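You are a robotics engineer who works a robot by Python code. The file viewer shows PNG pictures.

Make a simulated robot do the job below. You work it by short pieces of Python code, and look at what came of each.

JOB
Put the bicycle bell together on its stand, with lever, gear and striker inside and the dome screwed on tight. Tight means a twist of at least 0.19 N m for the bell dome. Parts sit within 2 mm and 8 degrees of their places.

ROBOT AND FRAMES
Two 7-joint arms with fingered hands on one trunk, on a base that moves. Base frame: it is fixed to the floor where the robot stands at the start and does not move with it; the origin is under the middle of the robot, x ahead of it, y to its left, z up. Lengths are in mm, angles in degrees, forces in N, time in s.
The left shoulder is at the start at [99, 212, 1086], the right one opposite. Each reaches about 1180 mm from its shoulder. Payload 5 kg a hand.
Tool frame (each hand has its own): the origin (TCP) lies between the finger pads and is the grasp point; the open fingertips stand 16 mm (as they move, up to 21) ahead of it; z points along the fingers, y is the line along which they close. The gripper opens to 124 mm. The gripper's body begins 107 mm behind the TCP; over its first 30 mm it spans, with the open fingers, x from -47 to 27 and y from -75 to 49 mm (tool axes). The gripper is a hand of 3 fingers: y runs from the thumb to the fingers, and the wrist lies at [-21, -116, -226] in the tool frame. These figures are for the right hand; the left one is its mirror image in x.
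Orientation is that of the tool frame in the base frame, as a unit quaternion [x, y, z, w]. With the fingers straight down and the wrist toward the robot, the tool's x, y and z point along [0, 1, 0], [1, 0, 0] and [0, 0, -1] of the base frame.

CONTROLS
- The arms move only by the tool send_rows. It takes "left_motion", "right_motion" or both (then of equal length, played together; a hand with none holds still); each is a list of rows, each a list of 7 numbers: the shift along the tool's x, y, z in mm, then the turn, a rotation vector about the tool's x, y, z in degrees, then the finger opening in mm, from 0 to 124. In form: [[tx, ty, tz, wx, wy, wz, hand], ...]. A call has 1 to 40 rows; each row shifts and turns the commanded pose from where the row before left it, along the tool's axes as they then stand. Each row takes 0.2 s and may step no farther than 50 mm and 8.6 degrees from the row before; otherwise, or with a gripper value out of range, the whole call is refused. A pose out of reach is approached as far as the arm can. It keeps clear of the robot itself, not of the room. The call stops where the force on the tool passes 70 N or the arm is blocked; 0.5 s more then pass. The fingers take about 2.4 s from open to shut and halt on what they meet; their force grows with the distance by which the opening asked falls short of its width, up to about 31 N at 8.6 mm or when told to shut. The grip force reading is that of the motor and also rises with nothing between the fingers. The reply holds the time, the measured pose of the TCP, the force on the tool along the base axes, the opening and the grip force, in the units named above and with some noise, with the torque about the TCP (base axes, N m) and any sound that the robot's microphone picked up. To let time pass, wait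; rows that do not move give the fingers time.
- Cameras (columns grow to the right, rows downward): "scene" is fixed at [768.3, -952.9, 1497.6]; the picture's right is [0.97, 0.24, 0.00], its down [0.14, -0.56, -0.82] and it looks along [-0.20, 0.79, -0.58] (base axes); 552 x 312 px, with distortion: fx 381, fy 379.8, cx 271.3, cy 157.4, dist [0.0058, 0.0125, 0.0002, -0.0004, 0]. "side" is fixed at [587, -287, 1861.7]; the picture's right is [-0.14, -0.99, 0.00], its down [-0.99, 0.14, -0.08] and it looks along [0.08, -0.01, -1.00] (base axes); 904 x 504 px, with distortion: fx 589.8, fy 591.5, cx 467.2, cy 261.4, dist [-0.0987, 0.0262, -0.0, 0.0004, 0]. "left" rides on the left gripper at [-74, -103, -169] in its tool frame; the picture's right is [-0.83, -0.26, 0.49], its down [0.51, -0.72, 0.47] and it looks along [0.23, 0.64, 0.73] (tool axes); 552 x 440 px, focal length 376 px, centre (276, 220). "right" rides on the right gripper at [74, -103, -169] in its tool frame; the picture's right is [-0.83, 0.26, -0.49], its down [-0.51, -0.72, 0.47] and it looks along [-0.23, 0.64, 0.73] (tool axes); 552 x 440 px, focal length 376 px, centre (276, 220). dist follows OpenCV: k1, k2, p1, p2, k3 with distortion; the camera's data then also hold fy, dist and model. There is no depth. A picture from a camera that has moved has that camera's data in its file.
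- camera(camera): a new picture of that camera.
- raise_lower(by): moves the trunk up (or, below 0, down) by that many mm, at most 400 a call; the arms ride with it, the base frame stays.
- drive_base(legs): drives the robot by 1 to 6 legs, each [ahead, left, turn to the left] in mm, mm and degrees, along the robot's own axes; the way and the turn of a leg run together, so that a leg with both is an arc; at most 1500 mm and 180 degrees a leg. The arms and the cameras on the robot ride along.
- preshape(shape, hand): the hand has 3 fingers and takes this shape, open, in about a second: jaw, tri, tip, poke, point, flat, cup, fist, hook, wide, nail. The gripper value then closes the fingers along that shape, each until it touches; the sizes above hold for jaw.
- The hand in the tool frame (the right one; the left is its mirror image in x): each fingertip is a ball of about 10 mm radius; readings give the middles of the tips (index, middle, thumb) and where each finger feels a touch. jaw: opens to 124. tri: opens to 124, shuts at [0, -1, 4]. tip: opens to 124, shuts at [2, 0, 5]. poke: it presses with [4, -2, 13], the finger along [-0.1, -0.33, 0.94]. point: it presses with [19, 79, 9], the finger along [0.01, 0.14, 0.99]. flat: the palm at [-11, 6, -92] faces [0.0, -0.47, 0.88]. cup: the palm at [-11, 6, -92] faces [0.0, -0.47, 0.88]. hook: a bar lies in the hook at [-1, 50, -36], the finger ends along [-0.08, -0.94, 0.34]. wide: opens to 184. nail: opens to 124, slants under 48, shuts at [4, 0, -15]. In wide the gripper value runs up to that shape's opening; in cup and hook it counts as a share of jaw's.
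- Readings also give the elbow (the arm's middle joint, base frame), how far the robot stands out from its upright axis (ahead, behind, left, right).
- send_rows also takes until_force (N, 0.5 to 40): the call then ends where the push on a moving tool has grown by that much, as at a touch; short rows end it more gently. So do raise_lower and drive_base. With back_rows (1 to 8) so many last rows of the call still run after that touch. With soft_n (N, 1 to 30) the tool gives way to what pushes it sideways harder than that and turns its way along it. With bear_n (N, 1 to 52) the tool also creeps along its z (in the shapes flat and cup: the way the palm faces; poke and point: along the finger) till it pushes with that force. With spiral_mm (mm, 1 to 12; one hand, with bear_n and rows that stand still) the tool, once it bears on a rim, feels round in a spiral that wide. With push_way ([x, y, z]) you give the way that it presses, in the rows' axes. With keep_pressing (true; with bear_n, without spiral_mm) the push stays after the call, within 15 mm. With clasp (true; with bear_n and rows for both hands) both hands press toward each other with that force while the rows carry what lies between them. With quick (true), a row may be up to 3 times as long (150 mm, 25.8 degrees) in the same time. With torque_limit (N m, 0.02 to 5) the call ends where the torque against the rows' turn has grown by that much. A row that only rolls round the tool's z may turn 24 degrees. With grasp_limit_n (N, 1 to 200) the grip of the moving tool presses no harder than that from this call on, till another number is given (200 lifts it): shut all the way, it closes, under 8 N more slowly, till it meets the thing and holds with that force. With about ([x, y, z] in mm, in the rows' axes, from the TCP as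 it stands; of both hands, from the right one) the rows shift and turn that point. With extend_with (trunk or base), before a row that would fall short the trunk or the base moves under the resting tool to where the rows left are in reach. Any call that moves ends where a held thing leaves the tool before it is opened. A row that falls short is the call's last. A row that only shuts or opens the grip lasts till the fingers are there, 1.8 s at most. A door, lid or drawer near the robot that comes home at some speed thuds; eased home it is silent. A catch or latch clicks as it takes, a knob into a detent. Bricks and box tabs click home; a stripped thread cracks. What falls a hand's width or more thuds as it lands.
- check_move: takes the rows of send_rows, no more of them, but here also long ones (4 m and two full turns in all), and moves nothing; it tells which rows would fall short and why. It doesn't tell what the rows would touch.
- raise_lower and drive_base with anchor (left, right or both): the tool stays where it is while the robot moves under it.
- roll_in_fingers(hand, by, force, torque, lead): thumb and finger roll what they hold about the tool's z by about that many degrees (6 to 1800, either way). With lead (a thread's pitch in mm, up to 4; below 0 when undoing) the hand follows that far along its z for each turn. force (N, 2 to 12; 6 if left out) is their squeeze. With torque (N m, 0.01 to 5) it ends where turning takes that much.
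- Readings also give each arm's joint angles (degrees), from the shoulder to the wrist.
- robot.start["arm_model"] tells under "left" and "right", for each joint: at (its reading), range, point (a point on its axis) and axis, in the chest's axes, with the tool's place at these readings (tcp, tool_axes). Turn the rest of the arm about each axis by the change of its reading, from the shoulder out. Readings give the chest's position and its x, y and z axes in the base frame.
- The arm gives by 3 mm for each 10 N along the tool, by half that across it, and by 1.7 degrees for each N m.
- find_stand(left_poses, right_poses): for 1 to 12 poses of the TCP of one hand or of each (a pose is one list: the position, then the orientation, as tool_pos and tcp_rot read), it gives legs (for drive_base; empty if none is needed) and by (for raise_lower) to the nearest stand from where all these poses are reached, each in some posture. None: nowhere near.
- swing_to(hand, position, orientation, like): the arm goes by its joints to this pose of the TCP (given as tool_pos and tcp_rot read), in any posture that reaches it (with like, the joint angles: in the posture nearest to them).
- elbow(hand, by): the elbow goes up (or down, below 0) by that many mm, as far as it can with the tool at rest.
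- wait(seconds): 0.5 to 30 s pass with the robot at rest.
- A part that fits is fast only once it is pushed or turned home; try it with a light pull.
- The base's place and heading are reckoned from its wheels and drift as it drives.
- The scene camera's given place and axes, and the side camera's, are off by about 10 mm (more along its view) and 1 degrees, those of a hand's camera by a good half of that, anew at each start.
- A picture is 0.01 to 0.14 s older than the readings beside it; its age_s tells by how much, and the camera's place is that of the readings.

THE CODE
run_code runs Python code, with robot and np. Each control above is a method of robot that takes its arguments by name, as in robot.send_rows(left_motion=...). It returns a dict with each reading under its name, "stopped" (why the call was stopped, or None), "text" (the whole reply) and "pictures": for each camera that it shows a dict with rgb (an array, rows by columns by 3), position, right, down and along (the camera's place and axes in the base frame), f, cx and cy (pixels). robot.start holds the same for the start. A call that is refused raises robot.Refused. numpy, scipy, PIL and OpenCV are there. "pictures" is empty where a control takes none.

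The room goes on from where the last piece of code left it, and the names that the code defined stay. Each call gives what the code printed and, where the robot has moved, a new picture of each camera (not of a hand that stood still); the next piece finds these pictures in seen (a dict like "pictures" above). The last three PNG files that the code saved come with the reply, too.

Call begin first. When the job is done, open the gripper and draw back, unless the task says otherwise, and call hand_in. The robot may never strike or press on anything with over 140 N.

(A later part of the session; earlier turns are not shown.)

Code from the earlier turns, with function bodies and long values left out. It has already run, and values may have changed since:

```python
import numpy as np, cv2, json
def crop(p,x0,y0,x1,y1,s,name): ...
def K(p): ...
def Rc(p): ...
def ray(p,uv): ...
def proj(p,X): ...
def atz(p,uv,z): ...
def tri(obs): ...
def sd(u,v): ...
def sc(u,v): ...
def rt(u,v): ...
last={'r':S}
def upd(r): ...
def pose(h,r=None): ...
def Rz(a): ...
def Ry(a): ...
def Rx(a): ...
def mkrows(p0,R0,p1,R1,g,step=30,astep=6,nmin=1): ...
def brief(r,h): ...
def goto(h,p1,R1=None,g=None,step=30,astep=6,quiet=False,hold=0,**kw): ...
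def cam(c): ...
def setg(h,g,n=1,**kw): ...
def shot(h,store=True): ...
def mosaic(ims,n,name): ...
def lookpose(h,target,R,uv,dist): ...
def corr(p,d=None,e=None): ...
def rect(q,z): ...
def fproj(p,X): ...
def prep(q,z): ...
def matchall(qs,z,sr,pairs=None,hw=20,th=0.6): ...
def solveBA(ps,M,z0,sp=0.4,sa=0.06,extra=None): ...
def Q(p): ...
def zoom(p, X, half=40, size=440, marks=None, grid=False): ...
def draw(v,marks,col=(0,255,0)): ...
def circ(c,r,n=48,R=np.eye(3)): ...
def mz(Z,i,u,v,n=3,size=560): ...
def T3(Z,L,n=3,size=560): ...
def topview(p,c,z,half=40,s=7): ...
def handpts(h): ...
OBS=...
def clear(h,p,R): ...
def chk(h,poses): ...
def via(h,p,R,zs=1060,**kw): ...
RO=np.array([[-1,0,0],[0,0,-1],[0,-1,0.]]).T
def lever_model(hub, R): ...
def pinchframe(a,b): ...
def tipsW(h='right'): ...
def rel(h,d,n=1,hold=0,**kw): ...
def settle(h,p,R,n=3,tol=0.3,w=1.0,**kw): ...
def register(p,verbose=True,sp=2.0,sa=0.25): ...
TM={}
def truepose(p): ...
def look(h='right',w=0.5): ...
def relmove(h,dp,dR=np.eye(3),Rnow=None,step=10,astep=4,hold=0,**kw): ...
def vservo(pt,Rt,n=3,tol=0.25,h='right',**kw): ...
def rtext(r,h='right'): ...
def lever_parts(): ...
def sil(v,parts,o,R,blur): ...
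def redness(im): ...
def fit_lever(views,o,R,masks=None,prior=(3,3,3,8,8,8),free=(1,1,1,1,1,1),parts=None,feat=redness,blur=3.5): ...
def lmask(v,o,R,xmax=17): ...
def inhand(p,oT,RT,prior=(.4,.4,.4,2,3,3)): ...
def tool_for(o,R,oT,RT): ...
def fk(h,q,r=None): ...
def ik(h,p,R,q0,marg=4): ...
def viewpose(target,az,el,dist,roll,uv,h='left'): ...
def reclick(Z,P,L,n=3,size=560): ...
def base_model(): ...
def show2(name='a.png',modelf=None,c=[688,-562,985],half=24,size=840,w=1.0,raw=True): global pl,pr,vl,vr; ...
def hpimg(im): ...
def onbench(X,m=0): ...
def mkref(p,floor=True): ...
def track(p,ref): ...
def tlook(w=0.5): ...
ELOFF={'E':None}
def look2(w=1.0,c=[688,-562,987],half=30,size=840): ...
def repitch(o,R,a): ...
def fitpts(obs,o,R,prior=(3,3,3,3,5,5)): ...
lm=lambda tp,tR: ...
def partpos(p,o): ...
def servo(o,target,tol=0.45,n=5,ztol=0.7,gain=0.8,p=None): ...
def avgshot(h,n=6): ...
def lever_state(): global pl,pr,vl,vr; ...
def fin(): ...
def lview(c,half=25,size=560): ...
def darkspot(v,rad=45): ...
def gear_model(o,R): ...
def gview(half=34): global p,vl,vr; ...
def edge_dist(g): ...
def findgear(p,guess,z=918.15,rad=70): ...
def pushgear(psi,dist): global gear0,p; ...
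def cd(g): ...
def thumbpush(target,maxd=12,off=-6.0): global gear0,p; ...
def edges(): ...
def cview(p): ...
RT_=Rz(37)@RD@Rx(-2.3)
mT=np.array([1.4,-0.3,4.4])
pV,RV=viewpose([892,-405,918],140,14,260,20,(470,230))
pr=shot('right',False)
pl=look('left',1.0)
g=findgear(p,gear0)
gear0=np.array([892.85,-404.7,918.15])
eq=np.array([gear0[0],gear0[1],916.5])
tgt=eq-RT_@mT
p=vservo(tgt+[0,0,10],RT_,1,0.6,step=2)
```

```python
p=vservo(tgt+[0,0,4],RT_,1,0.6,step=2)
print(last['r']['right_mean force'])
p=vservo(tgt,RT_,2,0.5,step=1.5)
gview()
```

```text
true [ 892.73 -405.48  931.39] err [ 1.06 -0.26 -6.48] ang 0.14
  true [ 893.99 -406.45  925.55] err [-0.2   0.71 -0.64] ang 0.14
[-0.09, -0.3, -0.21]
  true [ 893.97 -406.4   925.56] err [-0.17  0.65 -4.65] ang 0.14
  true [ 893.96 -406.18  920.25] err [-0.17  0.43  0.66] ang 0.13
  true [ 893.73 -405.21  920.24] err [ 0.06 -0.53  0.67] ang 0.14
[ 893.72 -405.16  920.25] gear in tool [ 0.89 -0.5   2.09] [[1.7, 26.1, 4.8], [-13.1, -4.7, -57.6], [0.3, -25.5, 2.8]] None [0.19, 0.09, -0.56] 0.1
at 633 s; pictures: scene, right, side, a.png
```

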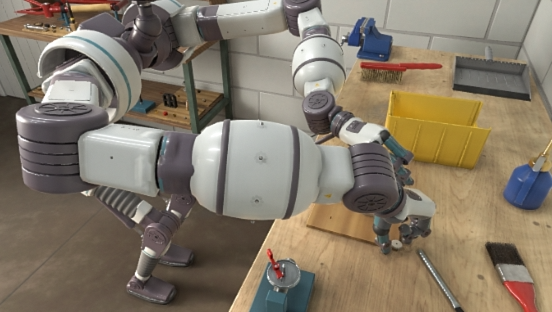

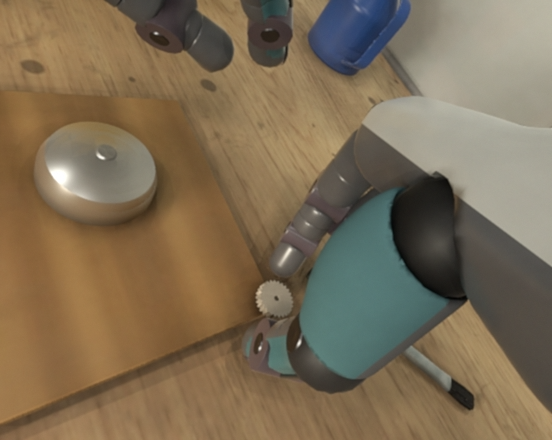

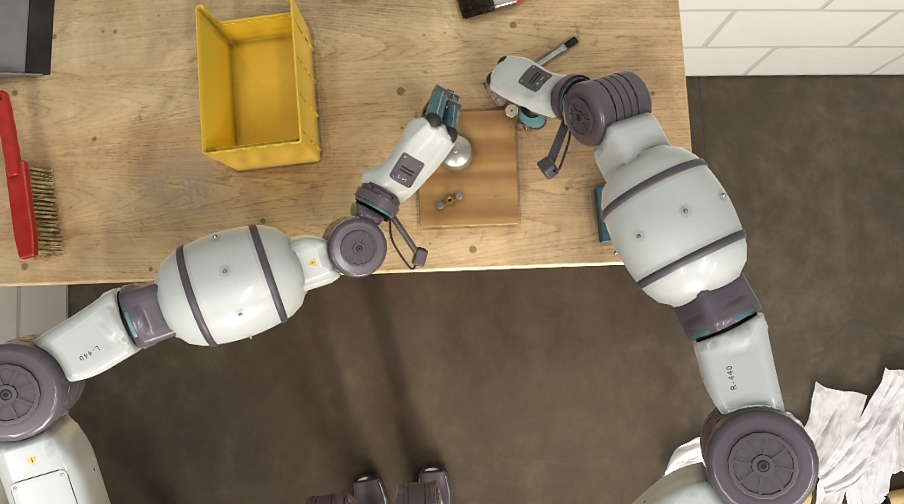

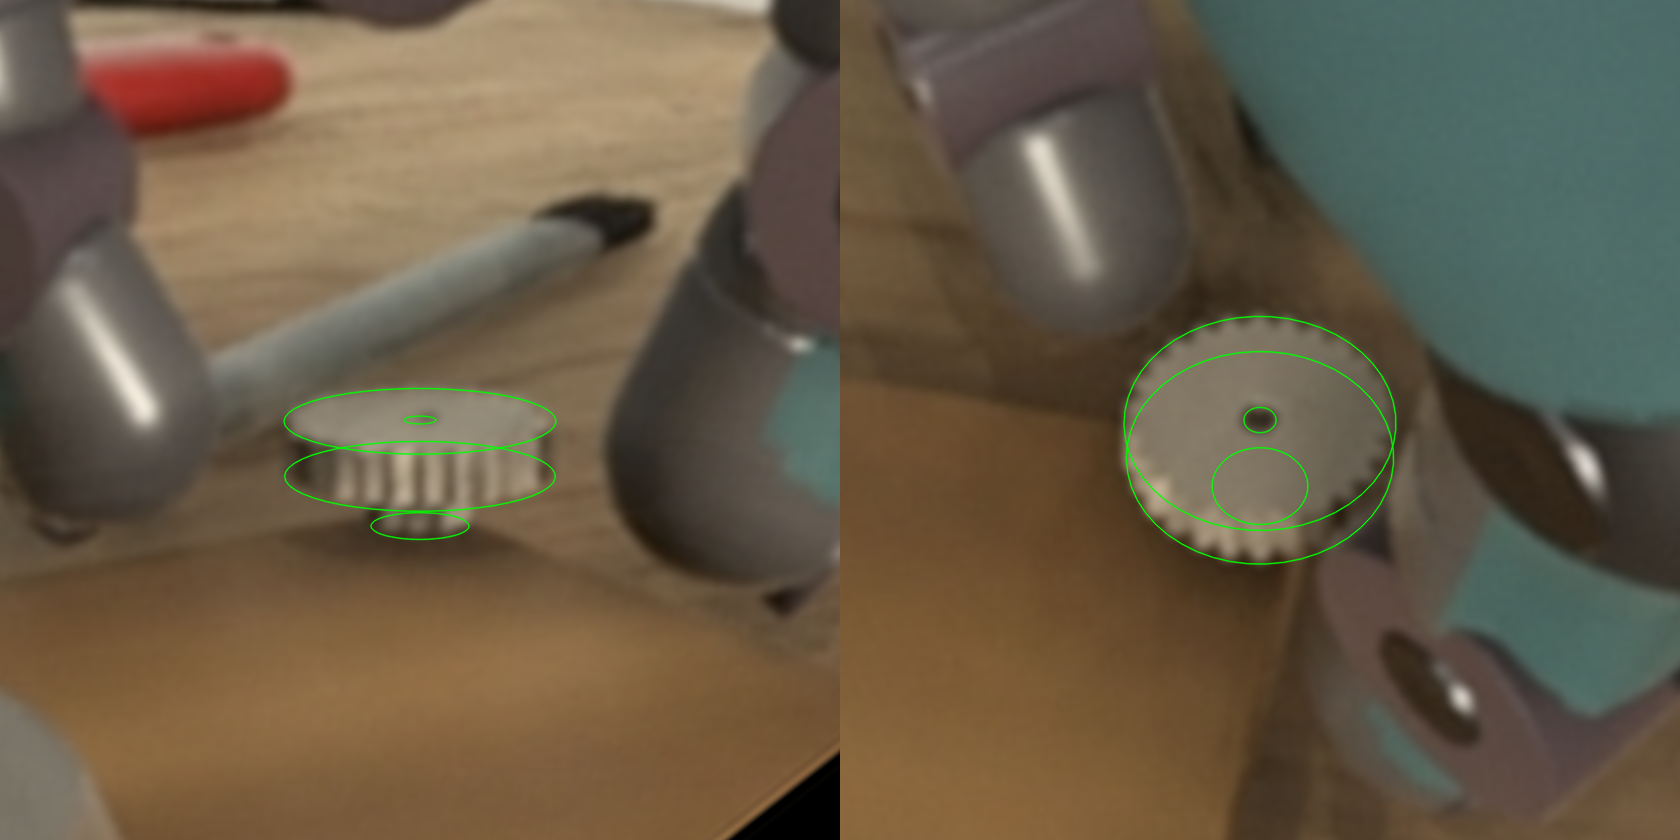

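```python
tgt=gear0-RT_@[1.4,0.1,2.7]; print(tgt)
p=vservo(tgt,RT_,3,0.45,step=1)
setg('right',27,4)
gview(24)
```

```text
[ 893.53 -405.94  920.84]
  true [ 893.72 -405.15  920.26] err [-0.19 -0.79  0.59] ang 0.13
  true [ 892.69 -405.42  921.46] err [ 0.84 -0.52 -0.61] ang 0.13
  true [ 893.87 -406.12  921.49] err [-0.34  0.17 -0.64] ang 0.14
  true [ 893.86 -406.15  920.48] err [-0.33  0.21  0.36] ang 0.13
[ 893.81 -406.14  920.49] gear in tool [1.73 0.01 2.34] [[2.1, 22.9, 5.3], [-13.0, -4.7, -56.2], [0.5, -24.0, 3.5]] None [0.3, 0.01, -0.18] 0.0
at 641 s; pictures: scene, right, side, a.png
```

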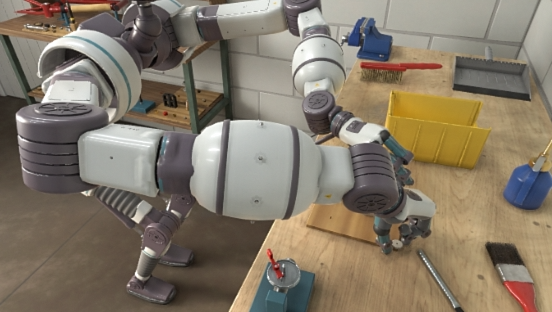

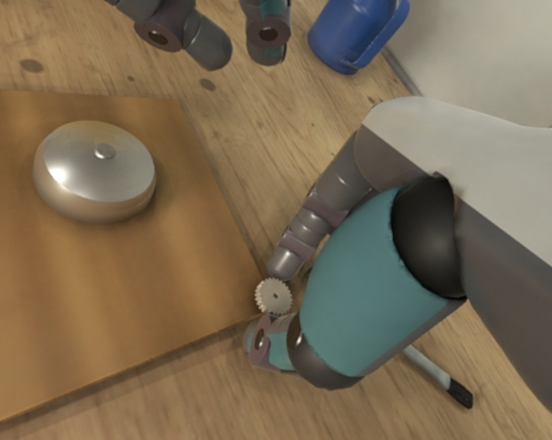

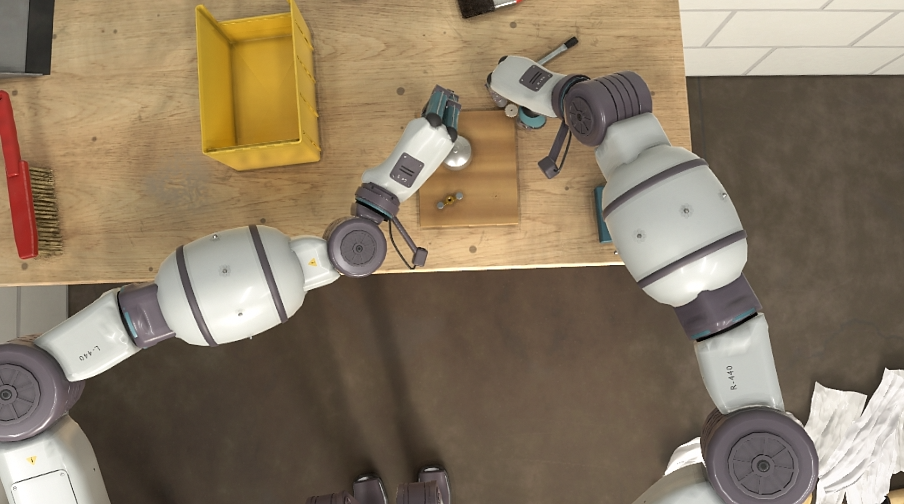

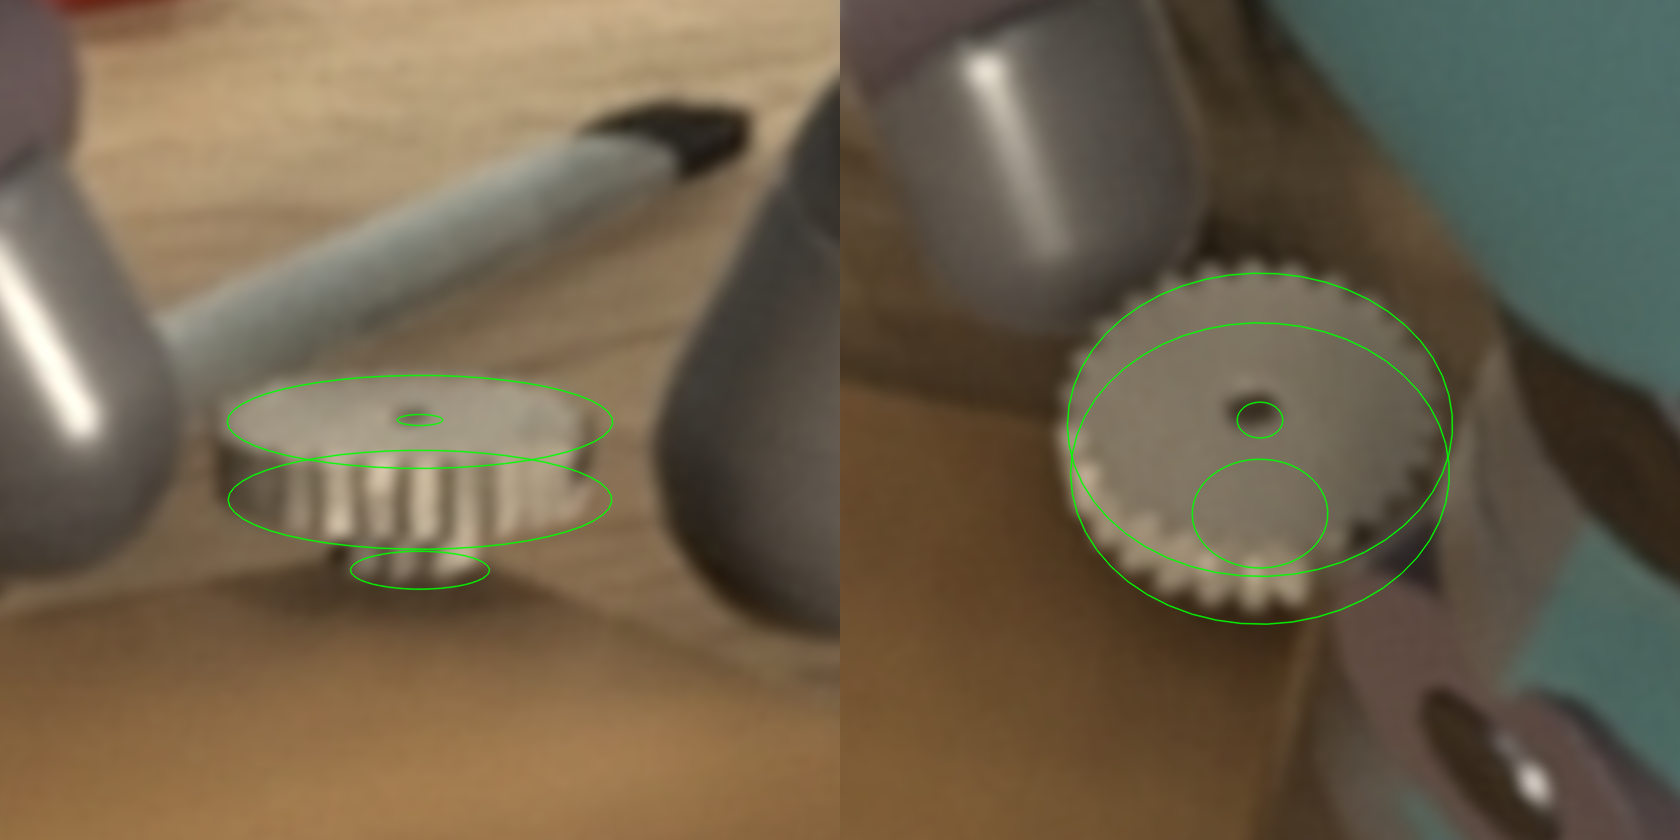

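```python
r=setg('right',0,8,grasp_limit_n=4); print(rtext(r))
gview(24)
```

```text
t: 643.4
right_tool_pos: [894.0, -405.6, 920.8]
right_tcp_rot: [0.445, 0.895, 0.017, 0.009]
right_wrist_force: [0.4, -0.5, 0.3]
right_mean force: [0.16, -0.14, 0.12]
right_wrist_torque: [-0.01, -0.01, 0.0]
right_grip_width: 12.9
right_grip_force: 4.2
right_shape: tip
right_fingertips: [[2.7, 16.1, 5.7], [-13.1, -4.2, -65.9], [0.2, -18.2, 2.5]]
right_touch: [[2.5, 9.1, 5.2], -, [1.4, -11.2, 4.0]]
right_joint angles: [-28.7, 124.4, 58.0, 77.0, 123.7, -46.6, -28.6]
right_elbow: [373.5, -588.2, 1186.8]
right joints allow a turn about the tool's z of: [160.0, -70.0]
None
[ 893.81 -406.13  920.59] gear in tool [1.72 0.01 2.45] [[2.7, 16.1, 5.7], [-13.1, -4.2, -65.9], [0.2, -18.2, 2.5]] [[2.3, 8.9, 5.4], None, [0.6, -11.5, 4.6]] [0.28, -0.03, 0.47] 3.7
at 644 s; pictures: scene, right, side, a.png
```

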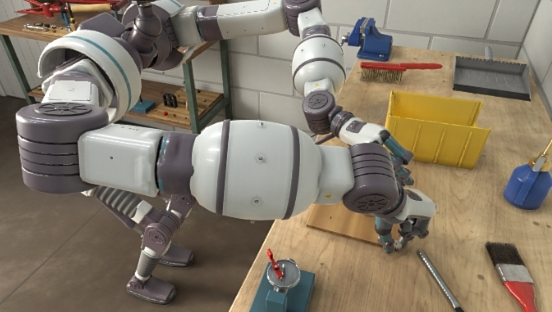

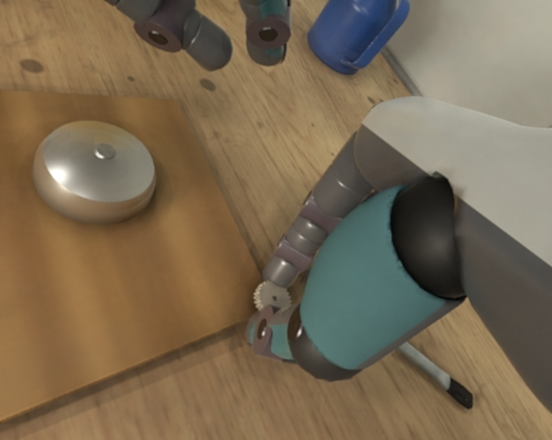

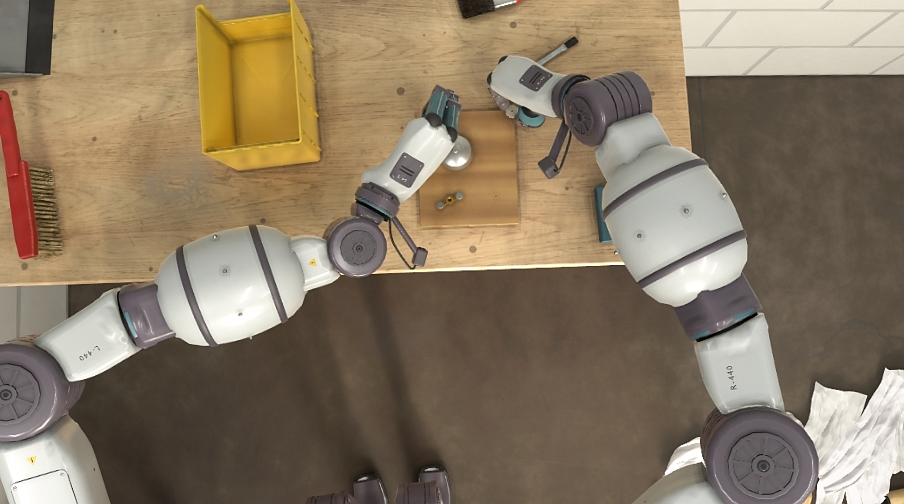

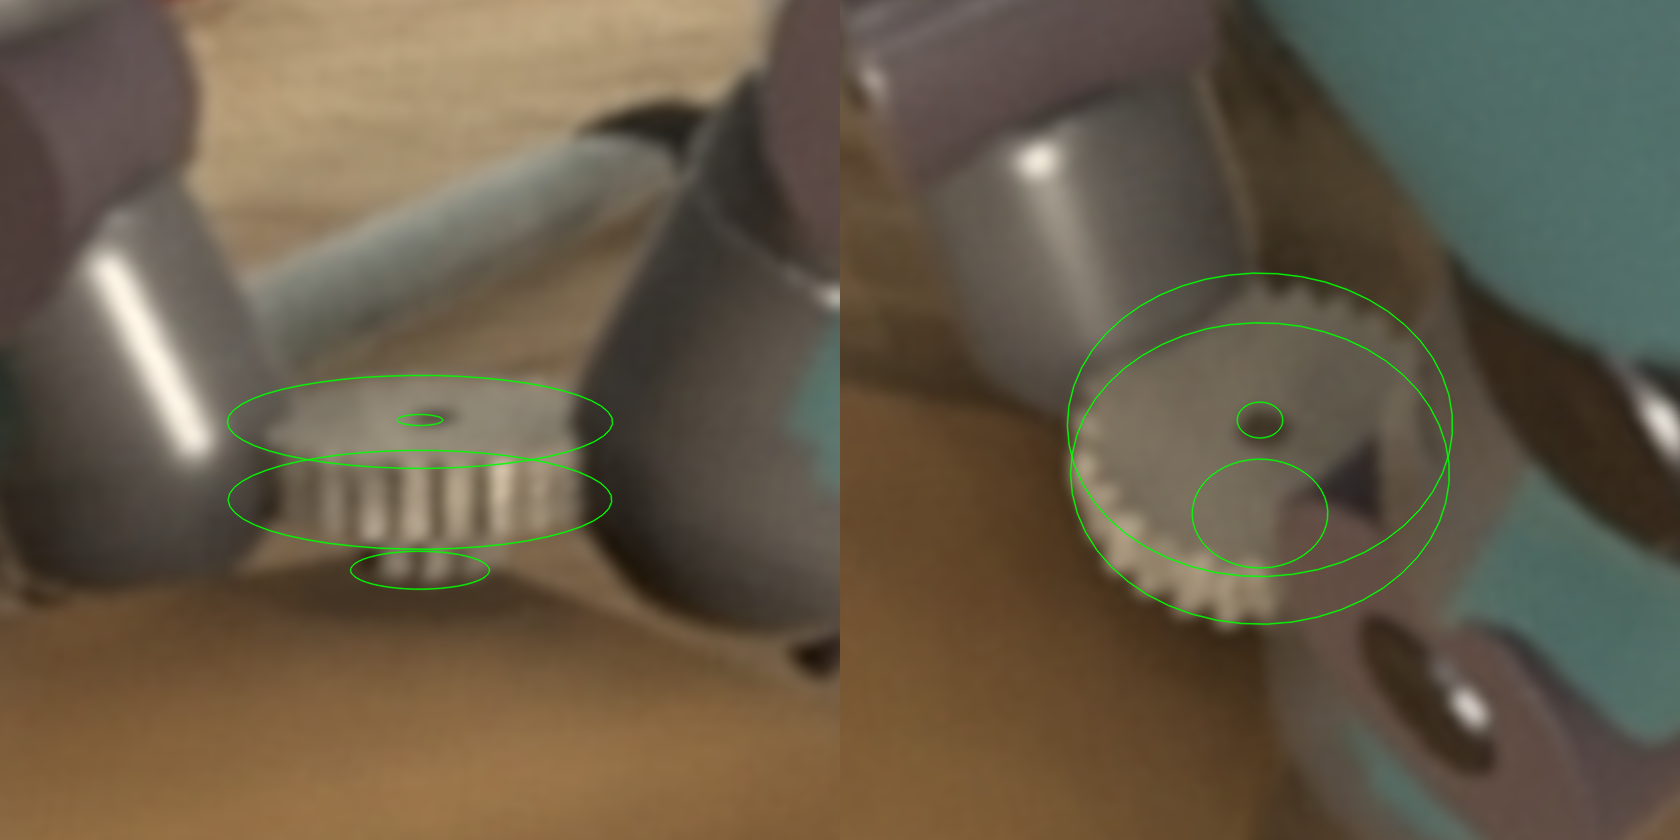

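```python
r=relmove('right',[0,0,6],step=2); print(r['stopped'])
ims=[]
for k in range(2):
    p=look('right',1.0 if k==0 else 3);tp,tR=p['T']
    c=tp+tR@[1.7,-0.6,2.4]
    vr=zoom(p,c,22,800);vl=lview(c,22,800)
    for v in(vr,vl):draw(v,gear_model(c,np.eye(3)))
    ims+=[vl['rgb'],vr['rgb']]
    print(tp,p['tips'],last['r'].get('right_touch'),last['r']['right_grip_force'],p['w'])
mosaic(ims,2,'a.png')
```

```text
None
[ 894.66 -406.02  927.25] [[2.7, 16.1, 5.7], [-13.1, -4.2, -65.9], [0.2, -18.2, 2.5]] [[2.3, 8.7, 4.8], None, [2.3, -11.5, 3.9]] 4.4 12.9
[ 894.66 -406.06  927.28] [[2.7, 16.1, 5.7], [-13.1, -4.6, -67.2], [1.0, -19.0, 3.8]] [[2.1, 7.7, 6.4], None, [0.7, -11.0, 4.0]] 4.3 11.7
at 650 s; pictures: scene, right, side, a.png
```

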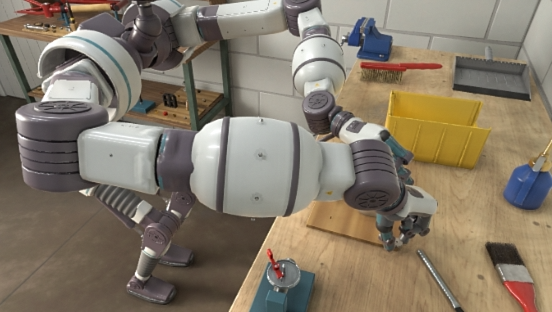

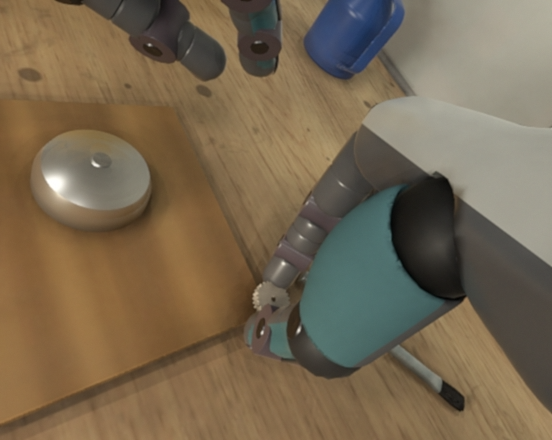

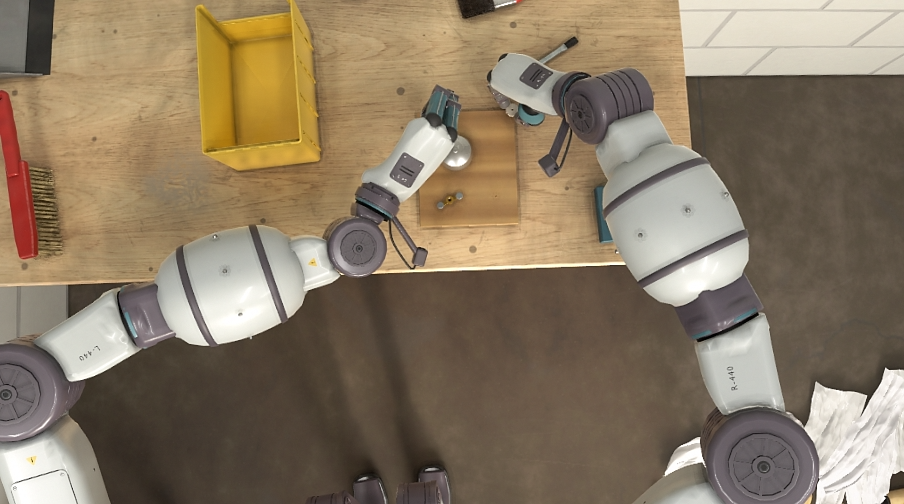

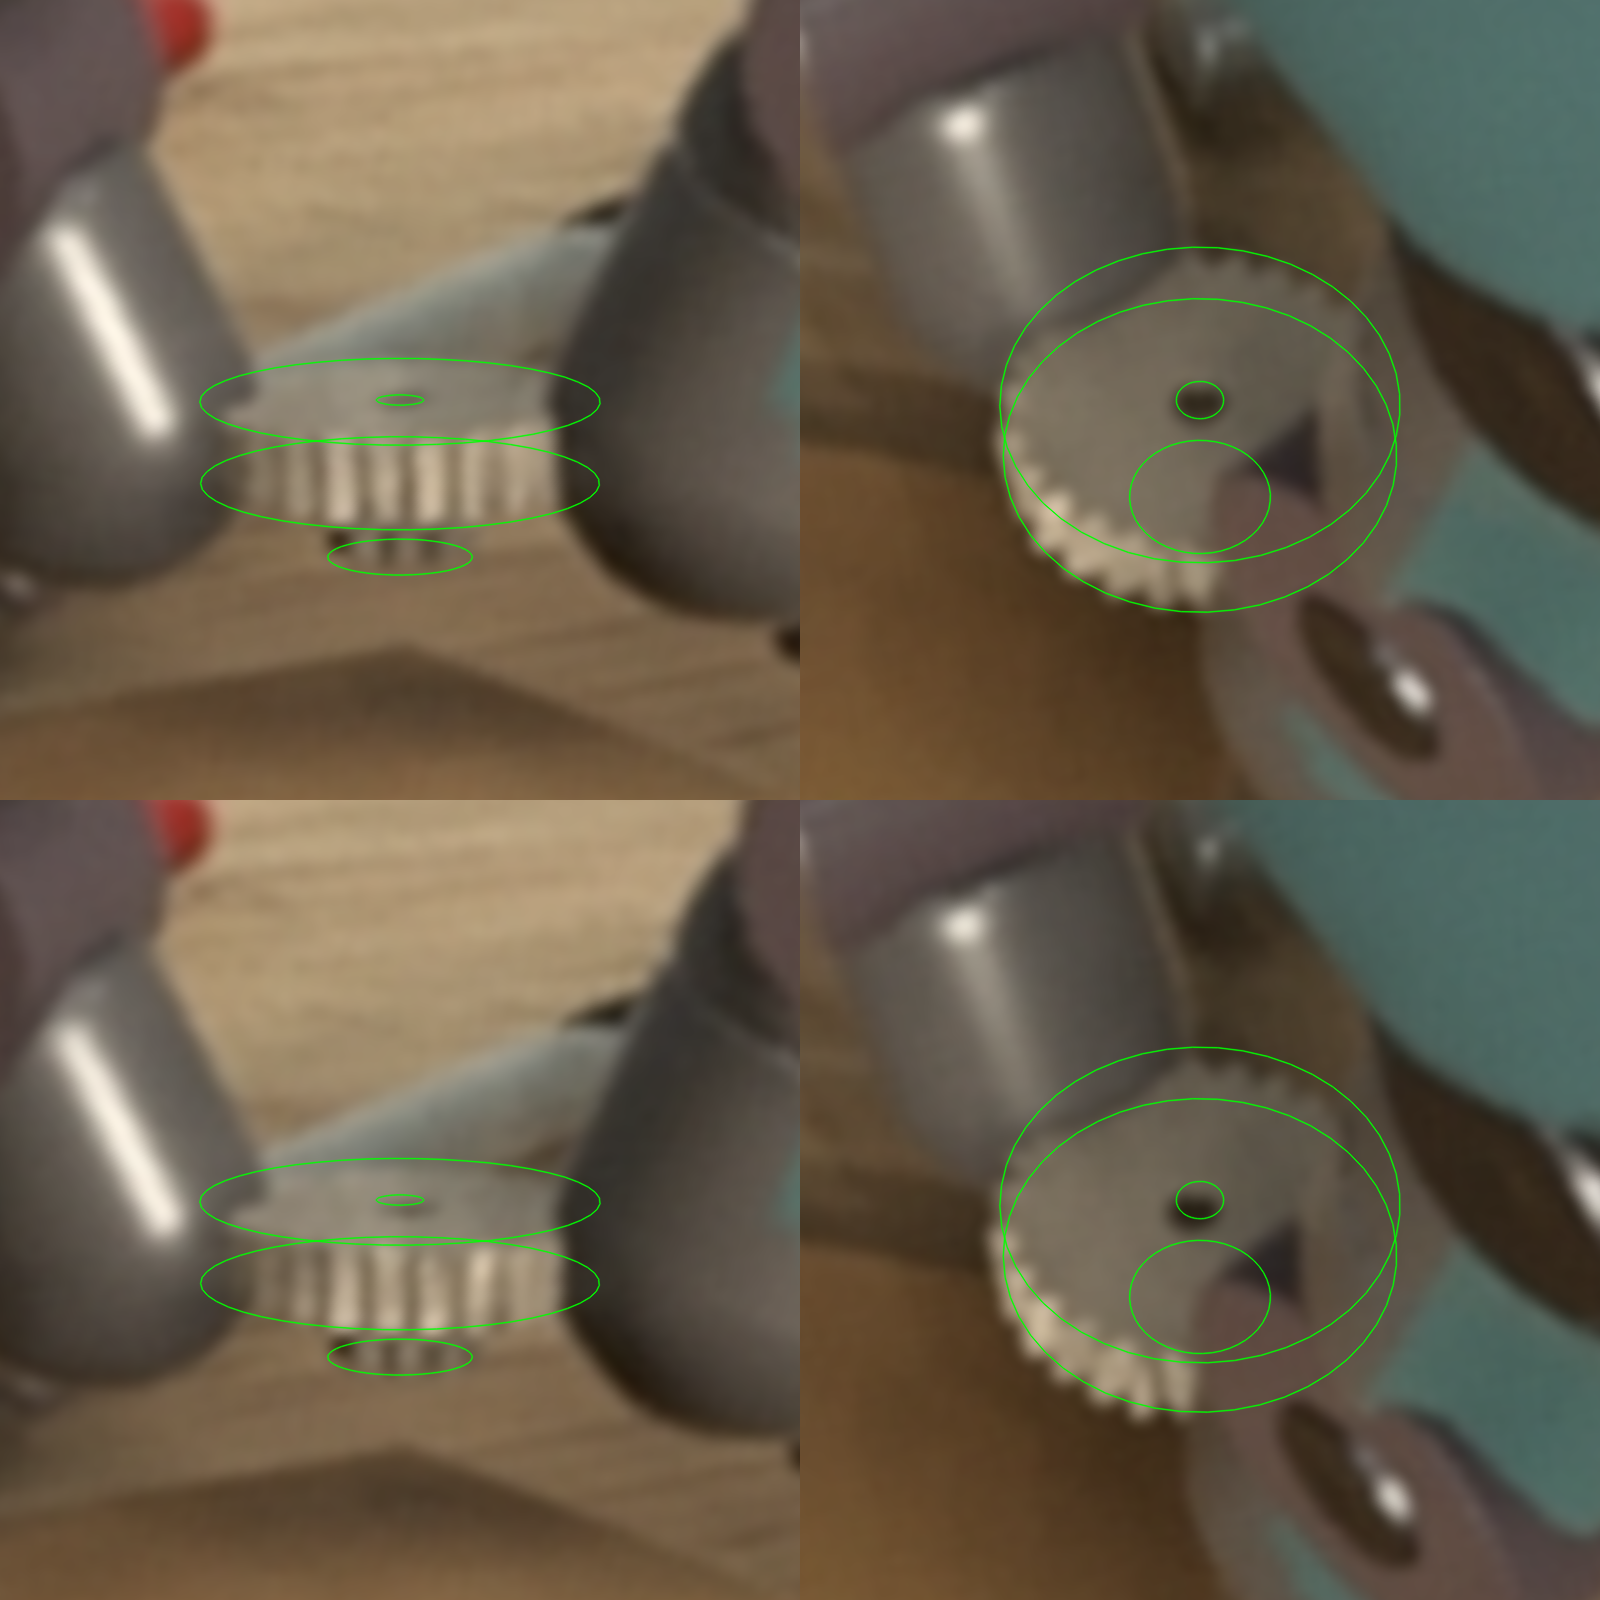

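```python
ims=[]
for k in range(2):
    p=look('right',4);tp,tR=p['T']
    c=tp+tR@[1.7,-0.6,2.4]
    vr=zoom(p,c,22,800);vl=lview(c,22,800)
    for v in(vr,vl):draw(v,gear_model(c,np.eye(3)))
    ims+=[vl['rgb'],vr['rgb']]
    print(tp,p['tips'],last['r'].get('right_touch'),last['r']['right_grip_force'],p['w'])
mosaic(ims,2,'a.png')
```

```text
[ 894.63 -405.98  927.26] [[2.7, 16.1, 5.7], [-13.1, -4.6, -67.2], [1.5, -19.6, 3.8]] [[1.8, 7.8, 5.9], None, [1.4, -11.6, 4.0]] 3.9 11.4
[ 894.64 -406.01  927.3 ] [[2.7, 16.1, 5.7], [-13.1, -4.6, -67.2], [2.0, -18.6, 3.3]] [[3.2, 9.2, 6.4], None, [2.4, -10.6, 4.2]] 3.6 10.9
at 659 s; pictures: scene, side, a.png
```

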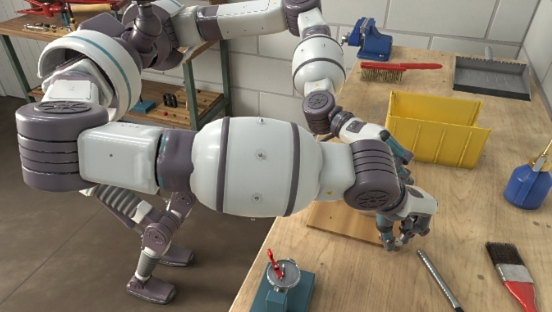

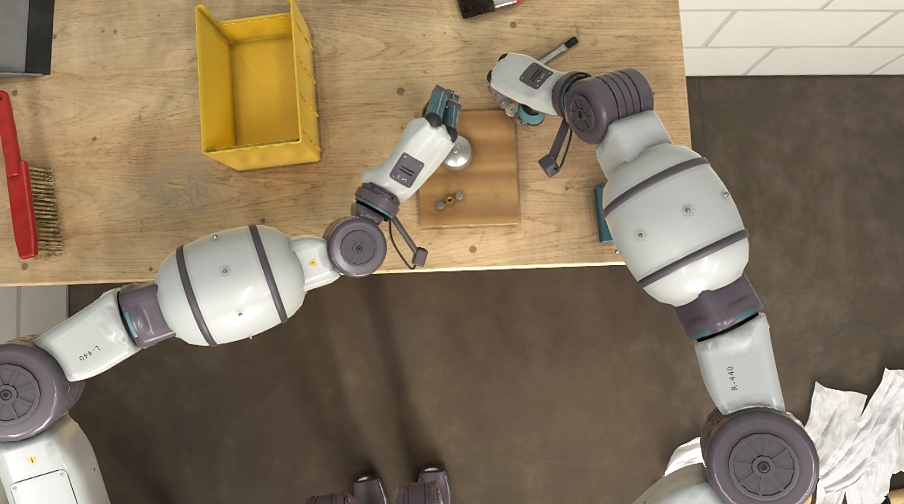

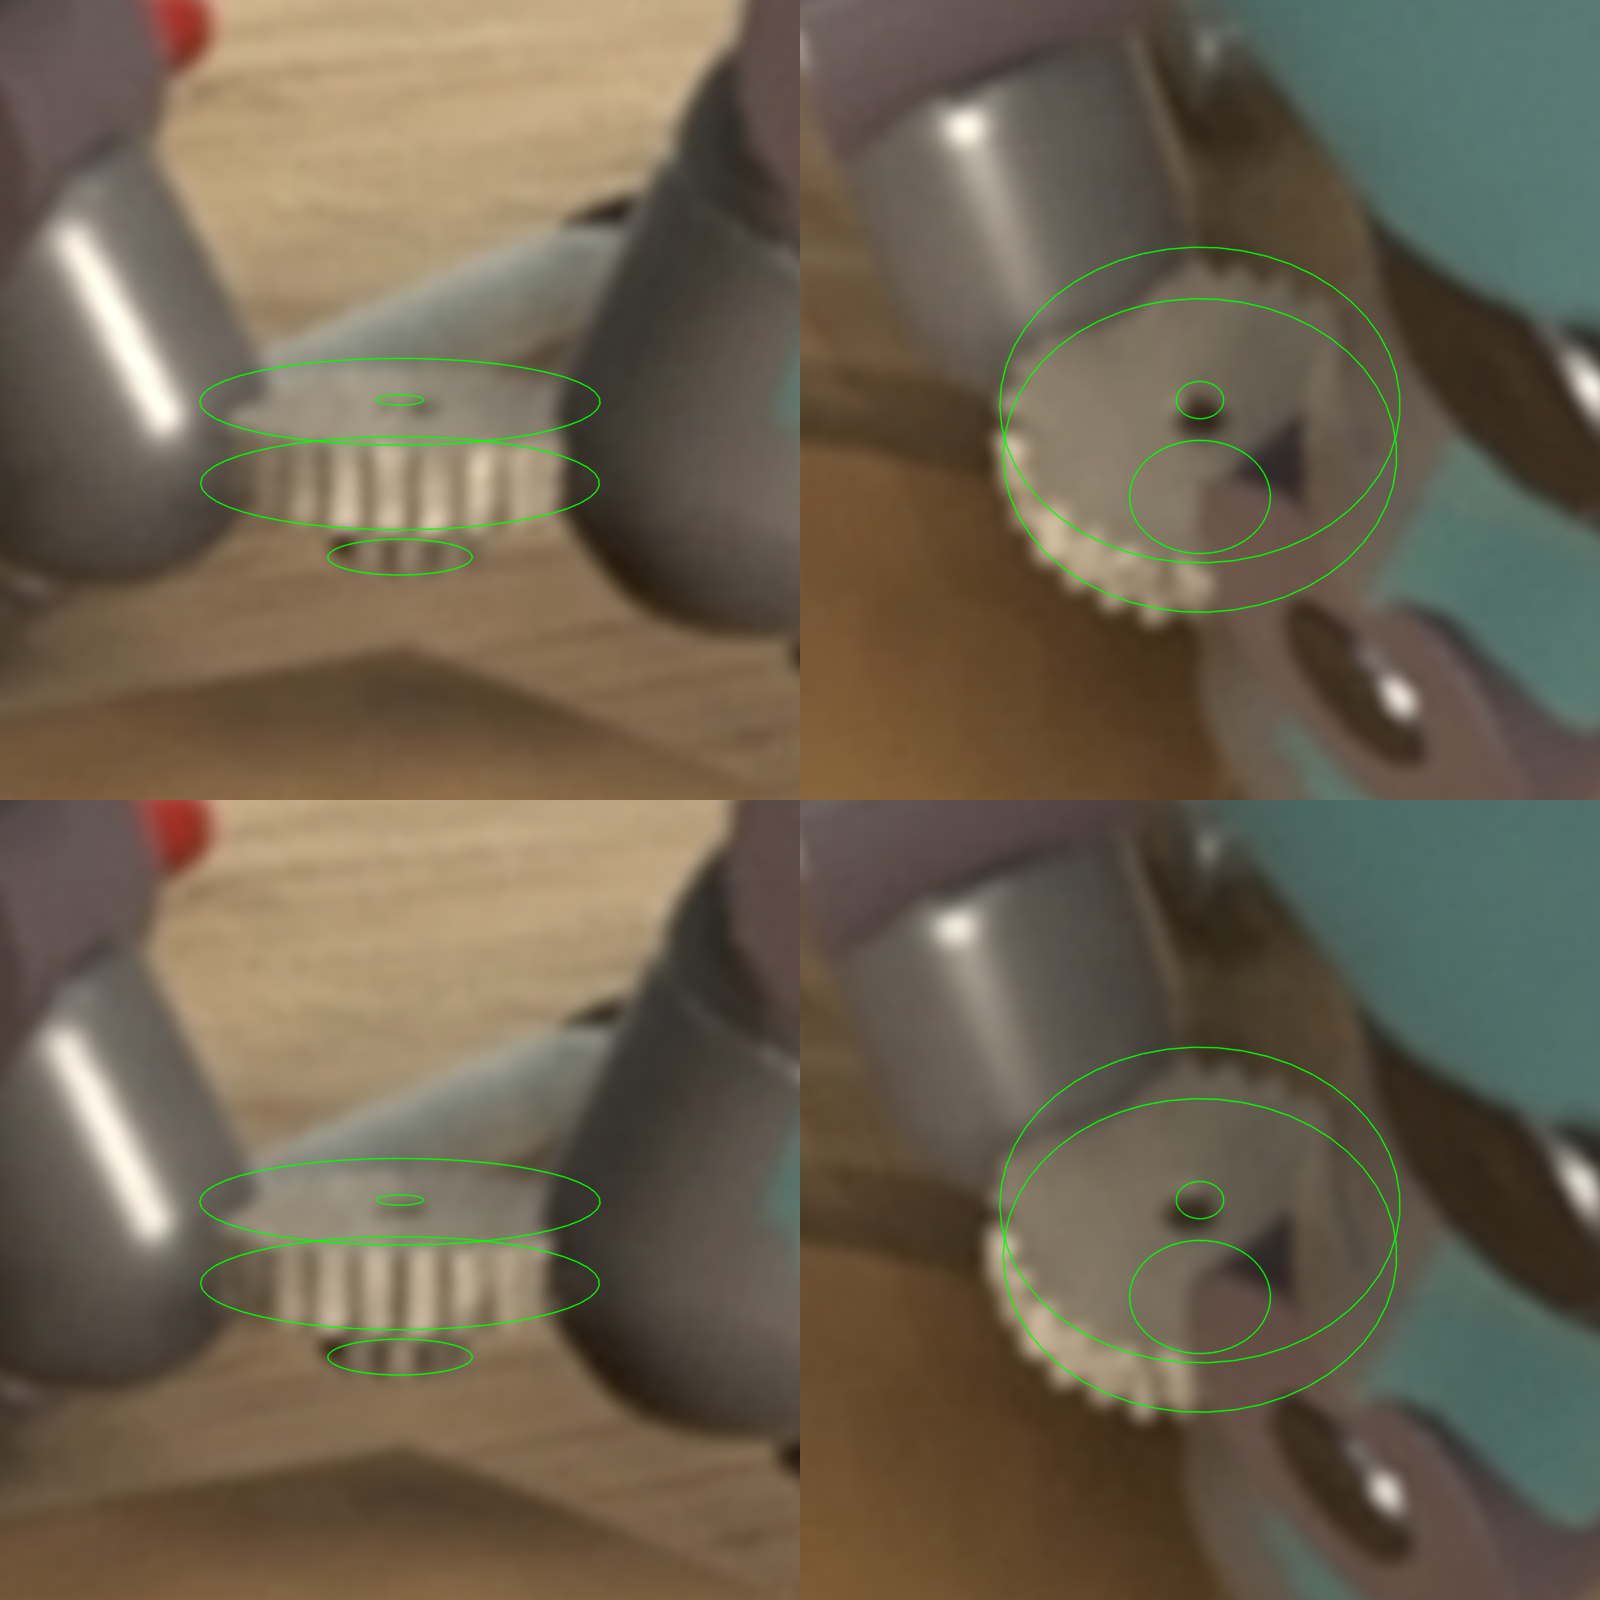

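```python
for az,el,dist,roll in [(120,12,220,20),(112,12,210,20),(120,12,200,10),(112,12,190,10)]:
    pW,RW=viewpose([699,-586,987],az,el,dist,roll,(470,230))
    m,Rm=TM['left']
    print(az,el,dist,roll,pW,RW[:,2],'cam',pW+RW@m,clear('left',pW,RW))
    print(chk('left',[(np.array([800,-260,1050]),RV),(pW+[0,30,20],RW),(pW,RW)]))
print(chk('right',[(np.array([894,-406,1040]),RT_),(np.array([700,-592,1040]),RT_),(np.array([700,-587,992]),RT_)]))
print(OBS)
```

```text
120 12 220 20 [ 758.62 -513.96 1051.42] [ 0.64 -0.55 -0.54] cam [ 591.4  -399.64 1032.74] (60.9, 7, 1)
left hand would fall short: row 3, 4 (row 3: the arm would meet the other arm; short by 24.0 mm and 2.0 degrees; the last pose is in reach with the trunk moved by 50.0 mm; with extend_with the robot looks for a place from which the rows are in reach)
left fingertips at the last pose, as now bent (base frame): [[761.0, -529.0, 1059.0], [731.0, -475.0, 1083.0], [760.0, -507.0, 1037.0]]
112 12 210 20 [ 771.73 -532.02 1049.34] [ 0.56 -0.63 -0.54] cam [ 622.05 -395.55 1030.66] (59.0, 7, 3)
left hand would fall short: row 3, 4 (row 3: the arm would meet the other arm; short by 46.0 mm and 6.0 degrees; the last pose is in reach with the trunk moved by 50.0 mm; with extend_with the robot looks for a place from which the rows are in reach)
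left fingertips at the last pose, as now bent (base frame): [[773.0, -547.0, 1057.0], [750.0, -490.0, 1081.0], [774.0, -525.0, 1035.0]]
120 12 200 10 [ 774.04 -523.79 1031.53] [ 0.58 -0.57 -0.58] cam [ 601.19 -416.58 1028.58] (49.2, 7, 3)
left hand would fall short: row 3, 4 (row 3: the arm would meet the other arm; short by 23.0 mm and 2.0 degrees; the last pose is in reach with the trunk moved by 50.0 mm; with extend_with the robot looks for a place from which the rows are in reach)
left fingertips at the last pose, as now bent (base frame): [[778.0, -538.0, 1040.0], [750.0, -483.0, 1064.0], [773.0, -518.0, 1017.0]]
112 12 190 10 [ 785.63 -543.9  1029.45] [ 0.49 -0.65 -0.58] cam [ 629.38 -413.68 1026.5 ] (46.0, 7, 3)
left hand would fall short: row 3, 4 (row 3: the arm would meet the other arm; short by 62.0 mm and 7.0 degrees; the last pose is in reach with the trunk moved by 50.0 mm; with extend_with the robot looks for a place from which the rows are in reach)
left fingertips at the last pose, as now bent (base frame): [[788.0, -559.0, 1038.0], [768.0, -500.0, 1062.0], [786.0, -538.0, 1014.0]]
every row is in reach
right fingertips at the last pose, as now bent (base frame): [[711.0, -575.0, 986.0], [702.0, -601.0, 1058.0], [684.0, -597.0, 987.0]]
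[([618, -675, 800], [1400, 800, 901]), ([705, -410, 900], [900, -228, 909]), ([810, -333, 900], [866, -277, 934]), ([745, -310, 900], [776, -260, 926]), ([735, -388, 900], [800, -355, 923]), (array([ 635.2, -630.3,  900. ]), array([ 733.2, -510.3,  925. ])), (array([ 685, -634,  900]), array([ 718, -530,  972])), (array([ 672.2, -600.3,  900. ]), array([ 728.2, -543.3,  985. ])), (array([ 697.2, -575.3,  900. ]), array([ 703.2, -568.3, 1001. ])), ([830, -110, 900], [1130, 110, 1030])]
at 659 s; pictures: scene, side
```

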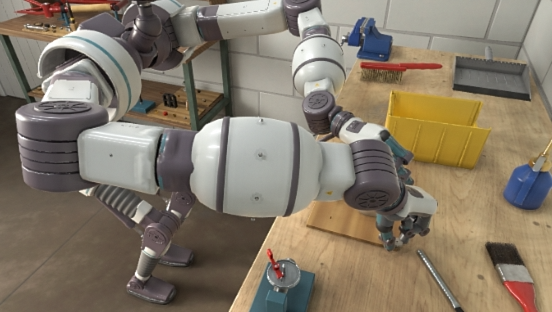

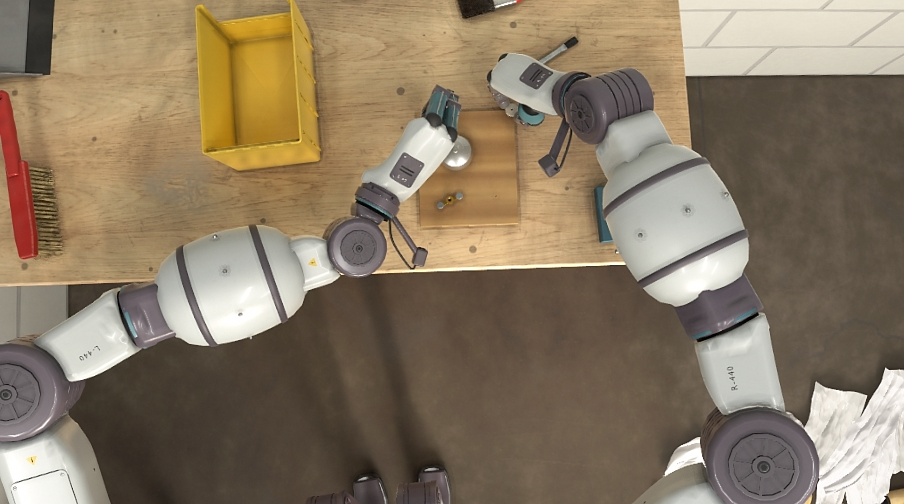

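```python
print(RO)
PR=handpts('right');PL=handpts('left')
def hh(pl_,Rl,pr_,Rr):
    A=pl_+PL[:,:3]@Rl.T;B=pr_+PR[:,:3]@Rr.T
    return float((np.linalg.norm(A[:,None]-B[None],axis=2)-PL[:,3][:,None]-PR[:,3][None]).min())
res=[]
for az in (105,112,120,127):
  for dist in (180,200,220,240,260):
    for roll in range(-90,91,15):
      for uv in [(470,230),(500,330),(450,100),(400,380)]:
        pW,RW=viewpose([699,-586,987],az,12,dist,roll,uv)
        c=clear('left',pW,RW)[0];d=min(hh(pW,RW,np.array([700,-587,z]),RT_) for z in(992,1020))
        if c>20 and d>35: res.append((dist,az,roll,uv,c,round(d),pW.round(),RW[:,2].round(2)))
res.sort(key=lambda t:t[0])
for t in res[:50]:print(t)
```

```text
[[-1.  0.  0.]
 [ 0.  0. -1.]
 [ 0. -1.  0.]]
(180, 105, -30, (470, 230), 20.2, 59, array([ 792., -549.,  958.]), array([ 0.11, -0.77, -0.62]))
(180, 105, -30, (500, 330), 21.0, 49, array([ 802., -552., 1000.]), array([ 0.19, -0.88, -0.44]))
(180, 105, -15, (470, 230), 39.4, 45, array([ 798., -553.,  984.]), array([ 0.22, -0.74, -0.63]))
(180, 105, -15, (500, 330), 37.1, 35, array([ 797., -560., 1027.]), array([ 0.26, -0.86, -0.44]))
(180, 105, 0, (450, 100), 35.5, 42, array([ 809., -530.,  959.]), array([ 0.33, -0.48, -0.81]))
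(180, 112, -30, (500, 330), 31.8, 49, array([ 797., -540., 1000.]), array([ 0.3 , -0.85, -0.44]))
(180, 112, -15, (470, 230), 36.0, 46, array([ 793., -541.,  984.]), array([ 0.31, -0.71, -0.63]))
(180, 112, -15, (500, 330), 37.8, 35, array([ 793., -548., 1027.]), array([ 0.36, -0.82, -0.44]))
(180, 112, 0, (450, 100), 35.5, 43, array([ 801., -517.,  959.]), array([ 0.39, -0.44, -0.81]))
(180, 120, -30, (500, 330), 29.5, 51, array([ 790., -527., 1000.]), array([ 0.41, -0.8 , -0.44]))
(180, 120, -15, (470, 230), 34.1, 46, array([ 786., -529.,  984.]), array([ 0.41, -0.66, -0.63]))
(180, 120, -15, (500, 330), 36.5, 37, array([ 787., -535., 1027.]), array([ 0.47, -0.77, -0.44]))
(180, 120, 0, (450, 100), 35.5, 44, array([ 791., -503.,  959.]), array([ 0.45, -0.38, -0.81]))
(180, 127, -45, (500, 330), 22.3, 61, array([ 778., -512.,  972.]), array([ 0.46, -0.78, -0.42]))
(180, 127, -30, (500, 330), 29.5, 52, array([ 782., -516., 1000.]), array([ 0.51, -0.74, -0.44]))
(180, 127, -15, (470, 230), 30.6, 47, array([ 778., -519.,  984.]), array([ 0.48, -0.6 , -0.63]))
(180, 127, -15, (500, 330), 35.5, 38, array([ 780., -525., 1027.]), array([ 0.56, -0.7 , -0.44]))
(180, 127, 0, (450, 100), 35.5, 47, array([ 780., -492.,  959.]), array([ 0.49, -0.32, -0.81]))
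(200, 105, -30, (470, 230), 27.5, 64, array([ 787., -530.,  962.]), array([ 0.11, -0.77, -0.62]))
(200, 105, -30, (500, 330), 26.9, 54, array([ 797., -533., 1004.]), array([ 0.19, -0.88, -0.44]))
(200, 105, -15, (470, 230), 45.2, 49, array([ 793., -534.,  988.]), array([ 0.22, -0.74, -0.63]))
(200, 105, -15, (500, 330), 42.2, 39, array([ 792., -541., 1031.]), array([ 0.26, -0.86, -0.44]))
(200, 105, 0, (450, 100), 39.7, 51, array([ 804., -511.,  963.]), array([ 0.33, -0.48, -0.81]))
(200, 112, -45, (500, 330), 22.3, 64, array([ 787., -517.,  976.]), array([ 0.24, -0.87, -0.42]))
(200, 112, -30, (470, 230), 22.7, 64, array([ 780., -520.,  962.]), array([ 0.2 , -0.76, -0.62]))
(200, 112, -30, (500, 330), 40.1, 54, array([ 790., -522., 1004.]), array([ 0.3 , -0.85, -0.44]))
(200, 112, -15, (470, 230), 42.3, 48, array([ 786., -523.,  988.]), array([ 0.31, -0.71, -0.63]))
(200, 112, -15, (500, 330), 44.6, 38, array([ 786., -530., 1031.]), array([ 0.36, -0.82, -0.44]))
(200, 112, 0, (450, 100), 39.7, 53, array([ 794., -498.,  963.]), array([ 0.39, -0.44, -0.81]))
(200, 112, 15, (450, 100), 71.2, 37, array([ 801., -503.,  995.]), array([ 0.55, -0.39, -0.74]))
(200, 120, -45, (500, 330), 22.5, 65, array([ 777., -505.,  976.]), array([ 0.36, -0.83, -0.42]))
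(200, 120, -30, (470, 230), 21.0, 65, array([ 770., -509.,  962.]), array([ 0.3 , -0.72, -0.62]))
(200, 120, -30, (500, 330), 38.0, 55, array([ 780., -510., 1004.]), array([ 0.41, -0.8 , -0.44]))
(200, 120, -15, (470, 230), 38.5, 49, array([ 776., -512.,  988.]), array([ 0.41, -0.66, -0.63]))
(200, 120, -15, (500, 330), 44.2, 39, array([ 777., -518., 1031.]), array([ 0.47, -0.77, -0.44]))
(200, 120, 0, (450, 100), 39.7, 56, array([ 781., -486.,  963.]), array([ 0.45, -0.38, -0.81]))
(200, 120, 15, (450, 100), 69.3, 39, array([ 788., -490.,  995.]), array([ 0.6 , -0.31, -0.74]))
(200, 127, -45, (500, 330), 30.5, 66, array([ 766., -496.,  976.]), array([ 0.46, -0.78, -0.42]))
(200, 127, -30, (500, 330), 36.1, 55, array([ 770., -501., 1004.]), array([ 0.51, -0.74, -0.44]))
(200, 127, -15, (470, 230), 37.0, 50, array([ 767., -503.,  988.]), array([ 0.48, -0.6 , -0.63]))
(200, 127, -15, (500, 330), 45.3, 41, array([ 769., -509., 1031.]), array([ 0.56, -0.7 , -0.44]))
(200, 127, 0, (470, 230), 44.1, 36, array([ 768., -509., 1015.]), array([ 0.58, -0.54, -0.61]))
(200, 127, 0, (450, 100), 39.7, 59, array([ 768., -477.,  963.]), array([ 0.49, -0.32, -0.81]))
(200, 127, 15, (450, 100), 67.7, 42, array([ 776., -480.,  995.]), array([ 0.63, -0.23, -0.74]))
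(220, 105, -45, (500, 330), 21.6, 69, array([ 790., -509.,  980.]), array([ 0.14, -0.9 , -0.42]))
(220, 105, -30, (470, 230), 34.1, 67, array([ 782., -511.,  966.]), array([ 0.11, -0.77, -0.62]))
(220, 105, -30, (500, 330), 33.0, 57, array([ 792., -515., 1008.]), array([ 0.19, -0.88, -0.44]))
(220, 105, -15, (470, 230), 51.9, 53, array([ 788., -515.,  992.]), array([ 0.22, -0.74, -0.63]))
(220, 105, -15, (500, 330), 47.9, 43, array([ 787., -522., 1035.]), array([ 0.26, -0.86, -0.44]))
(220, 105, 0, (470, 230), 55.0, 40, array([ 787., -522., 1019.]), array([ 0.34, -0.72, -0.61]))
at 659 s; pictures: none, as the robot has not moved
```

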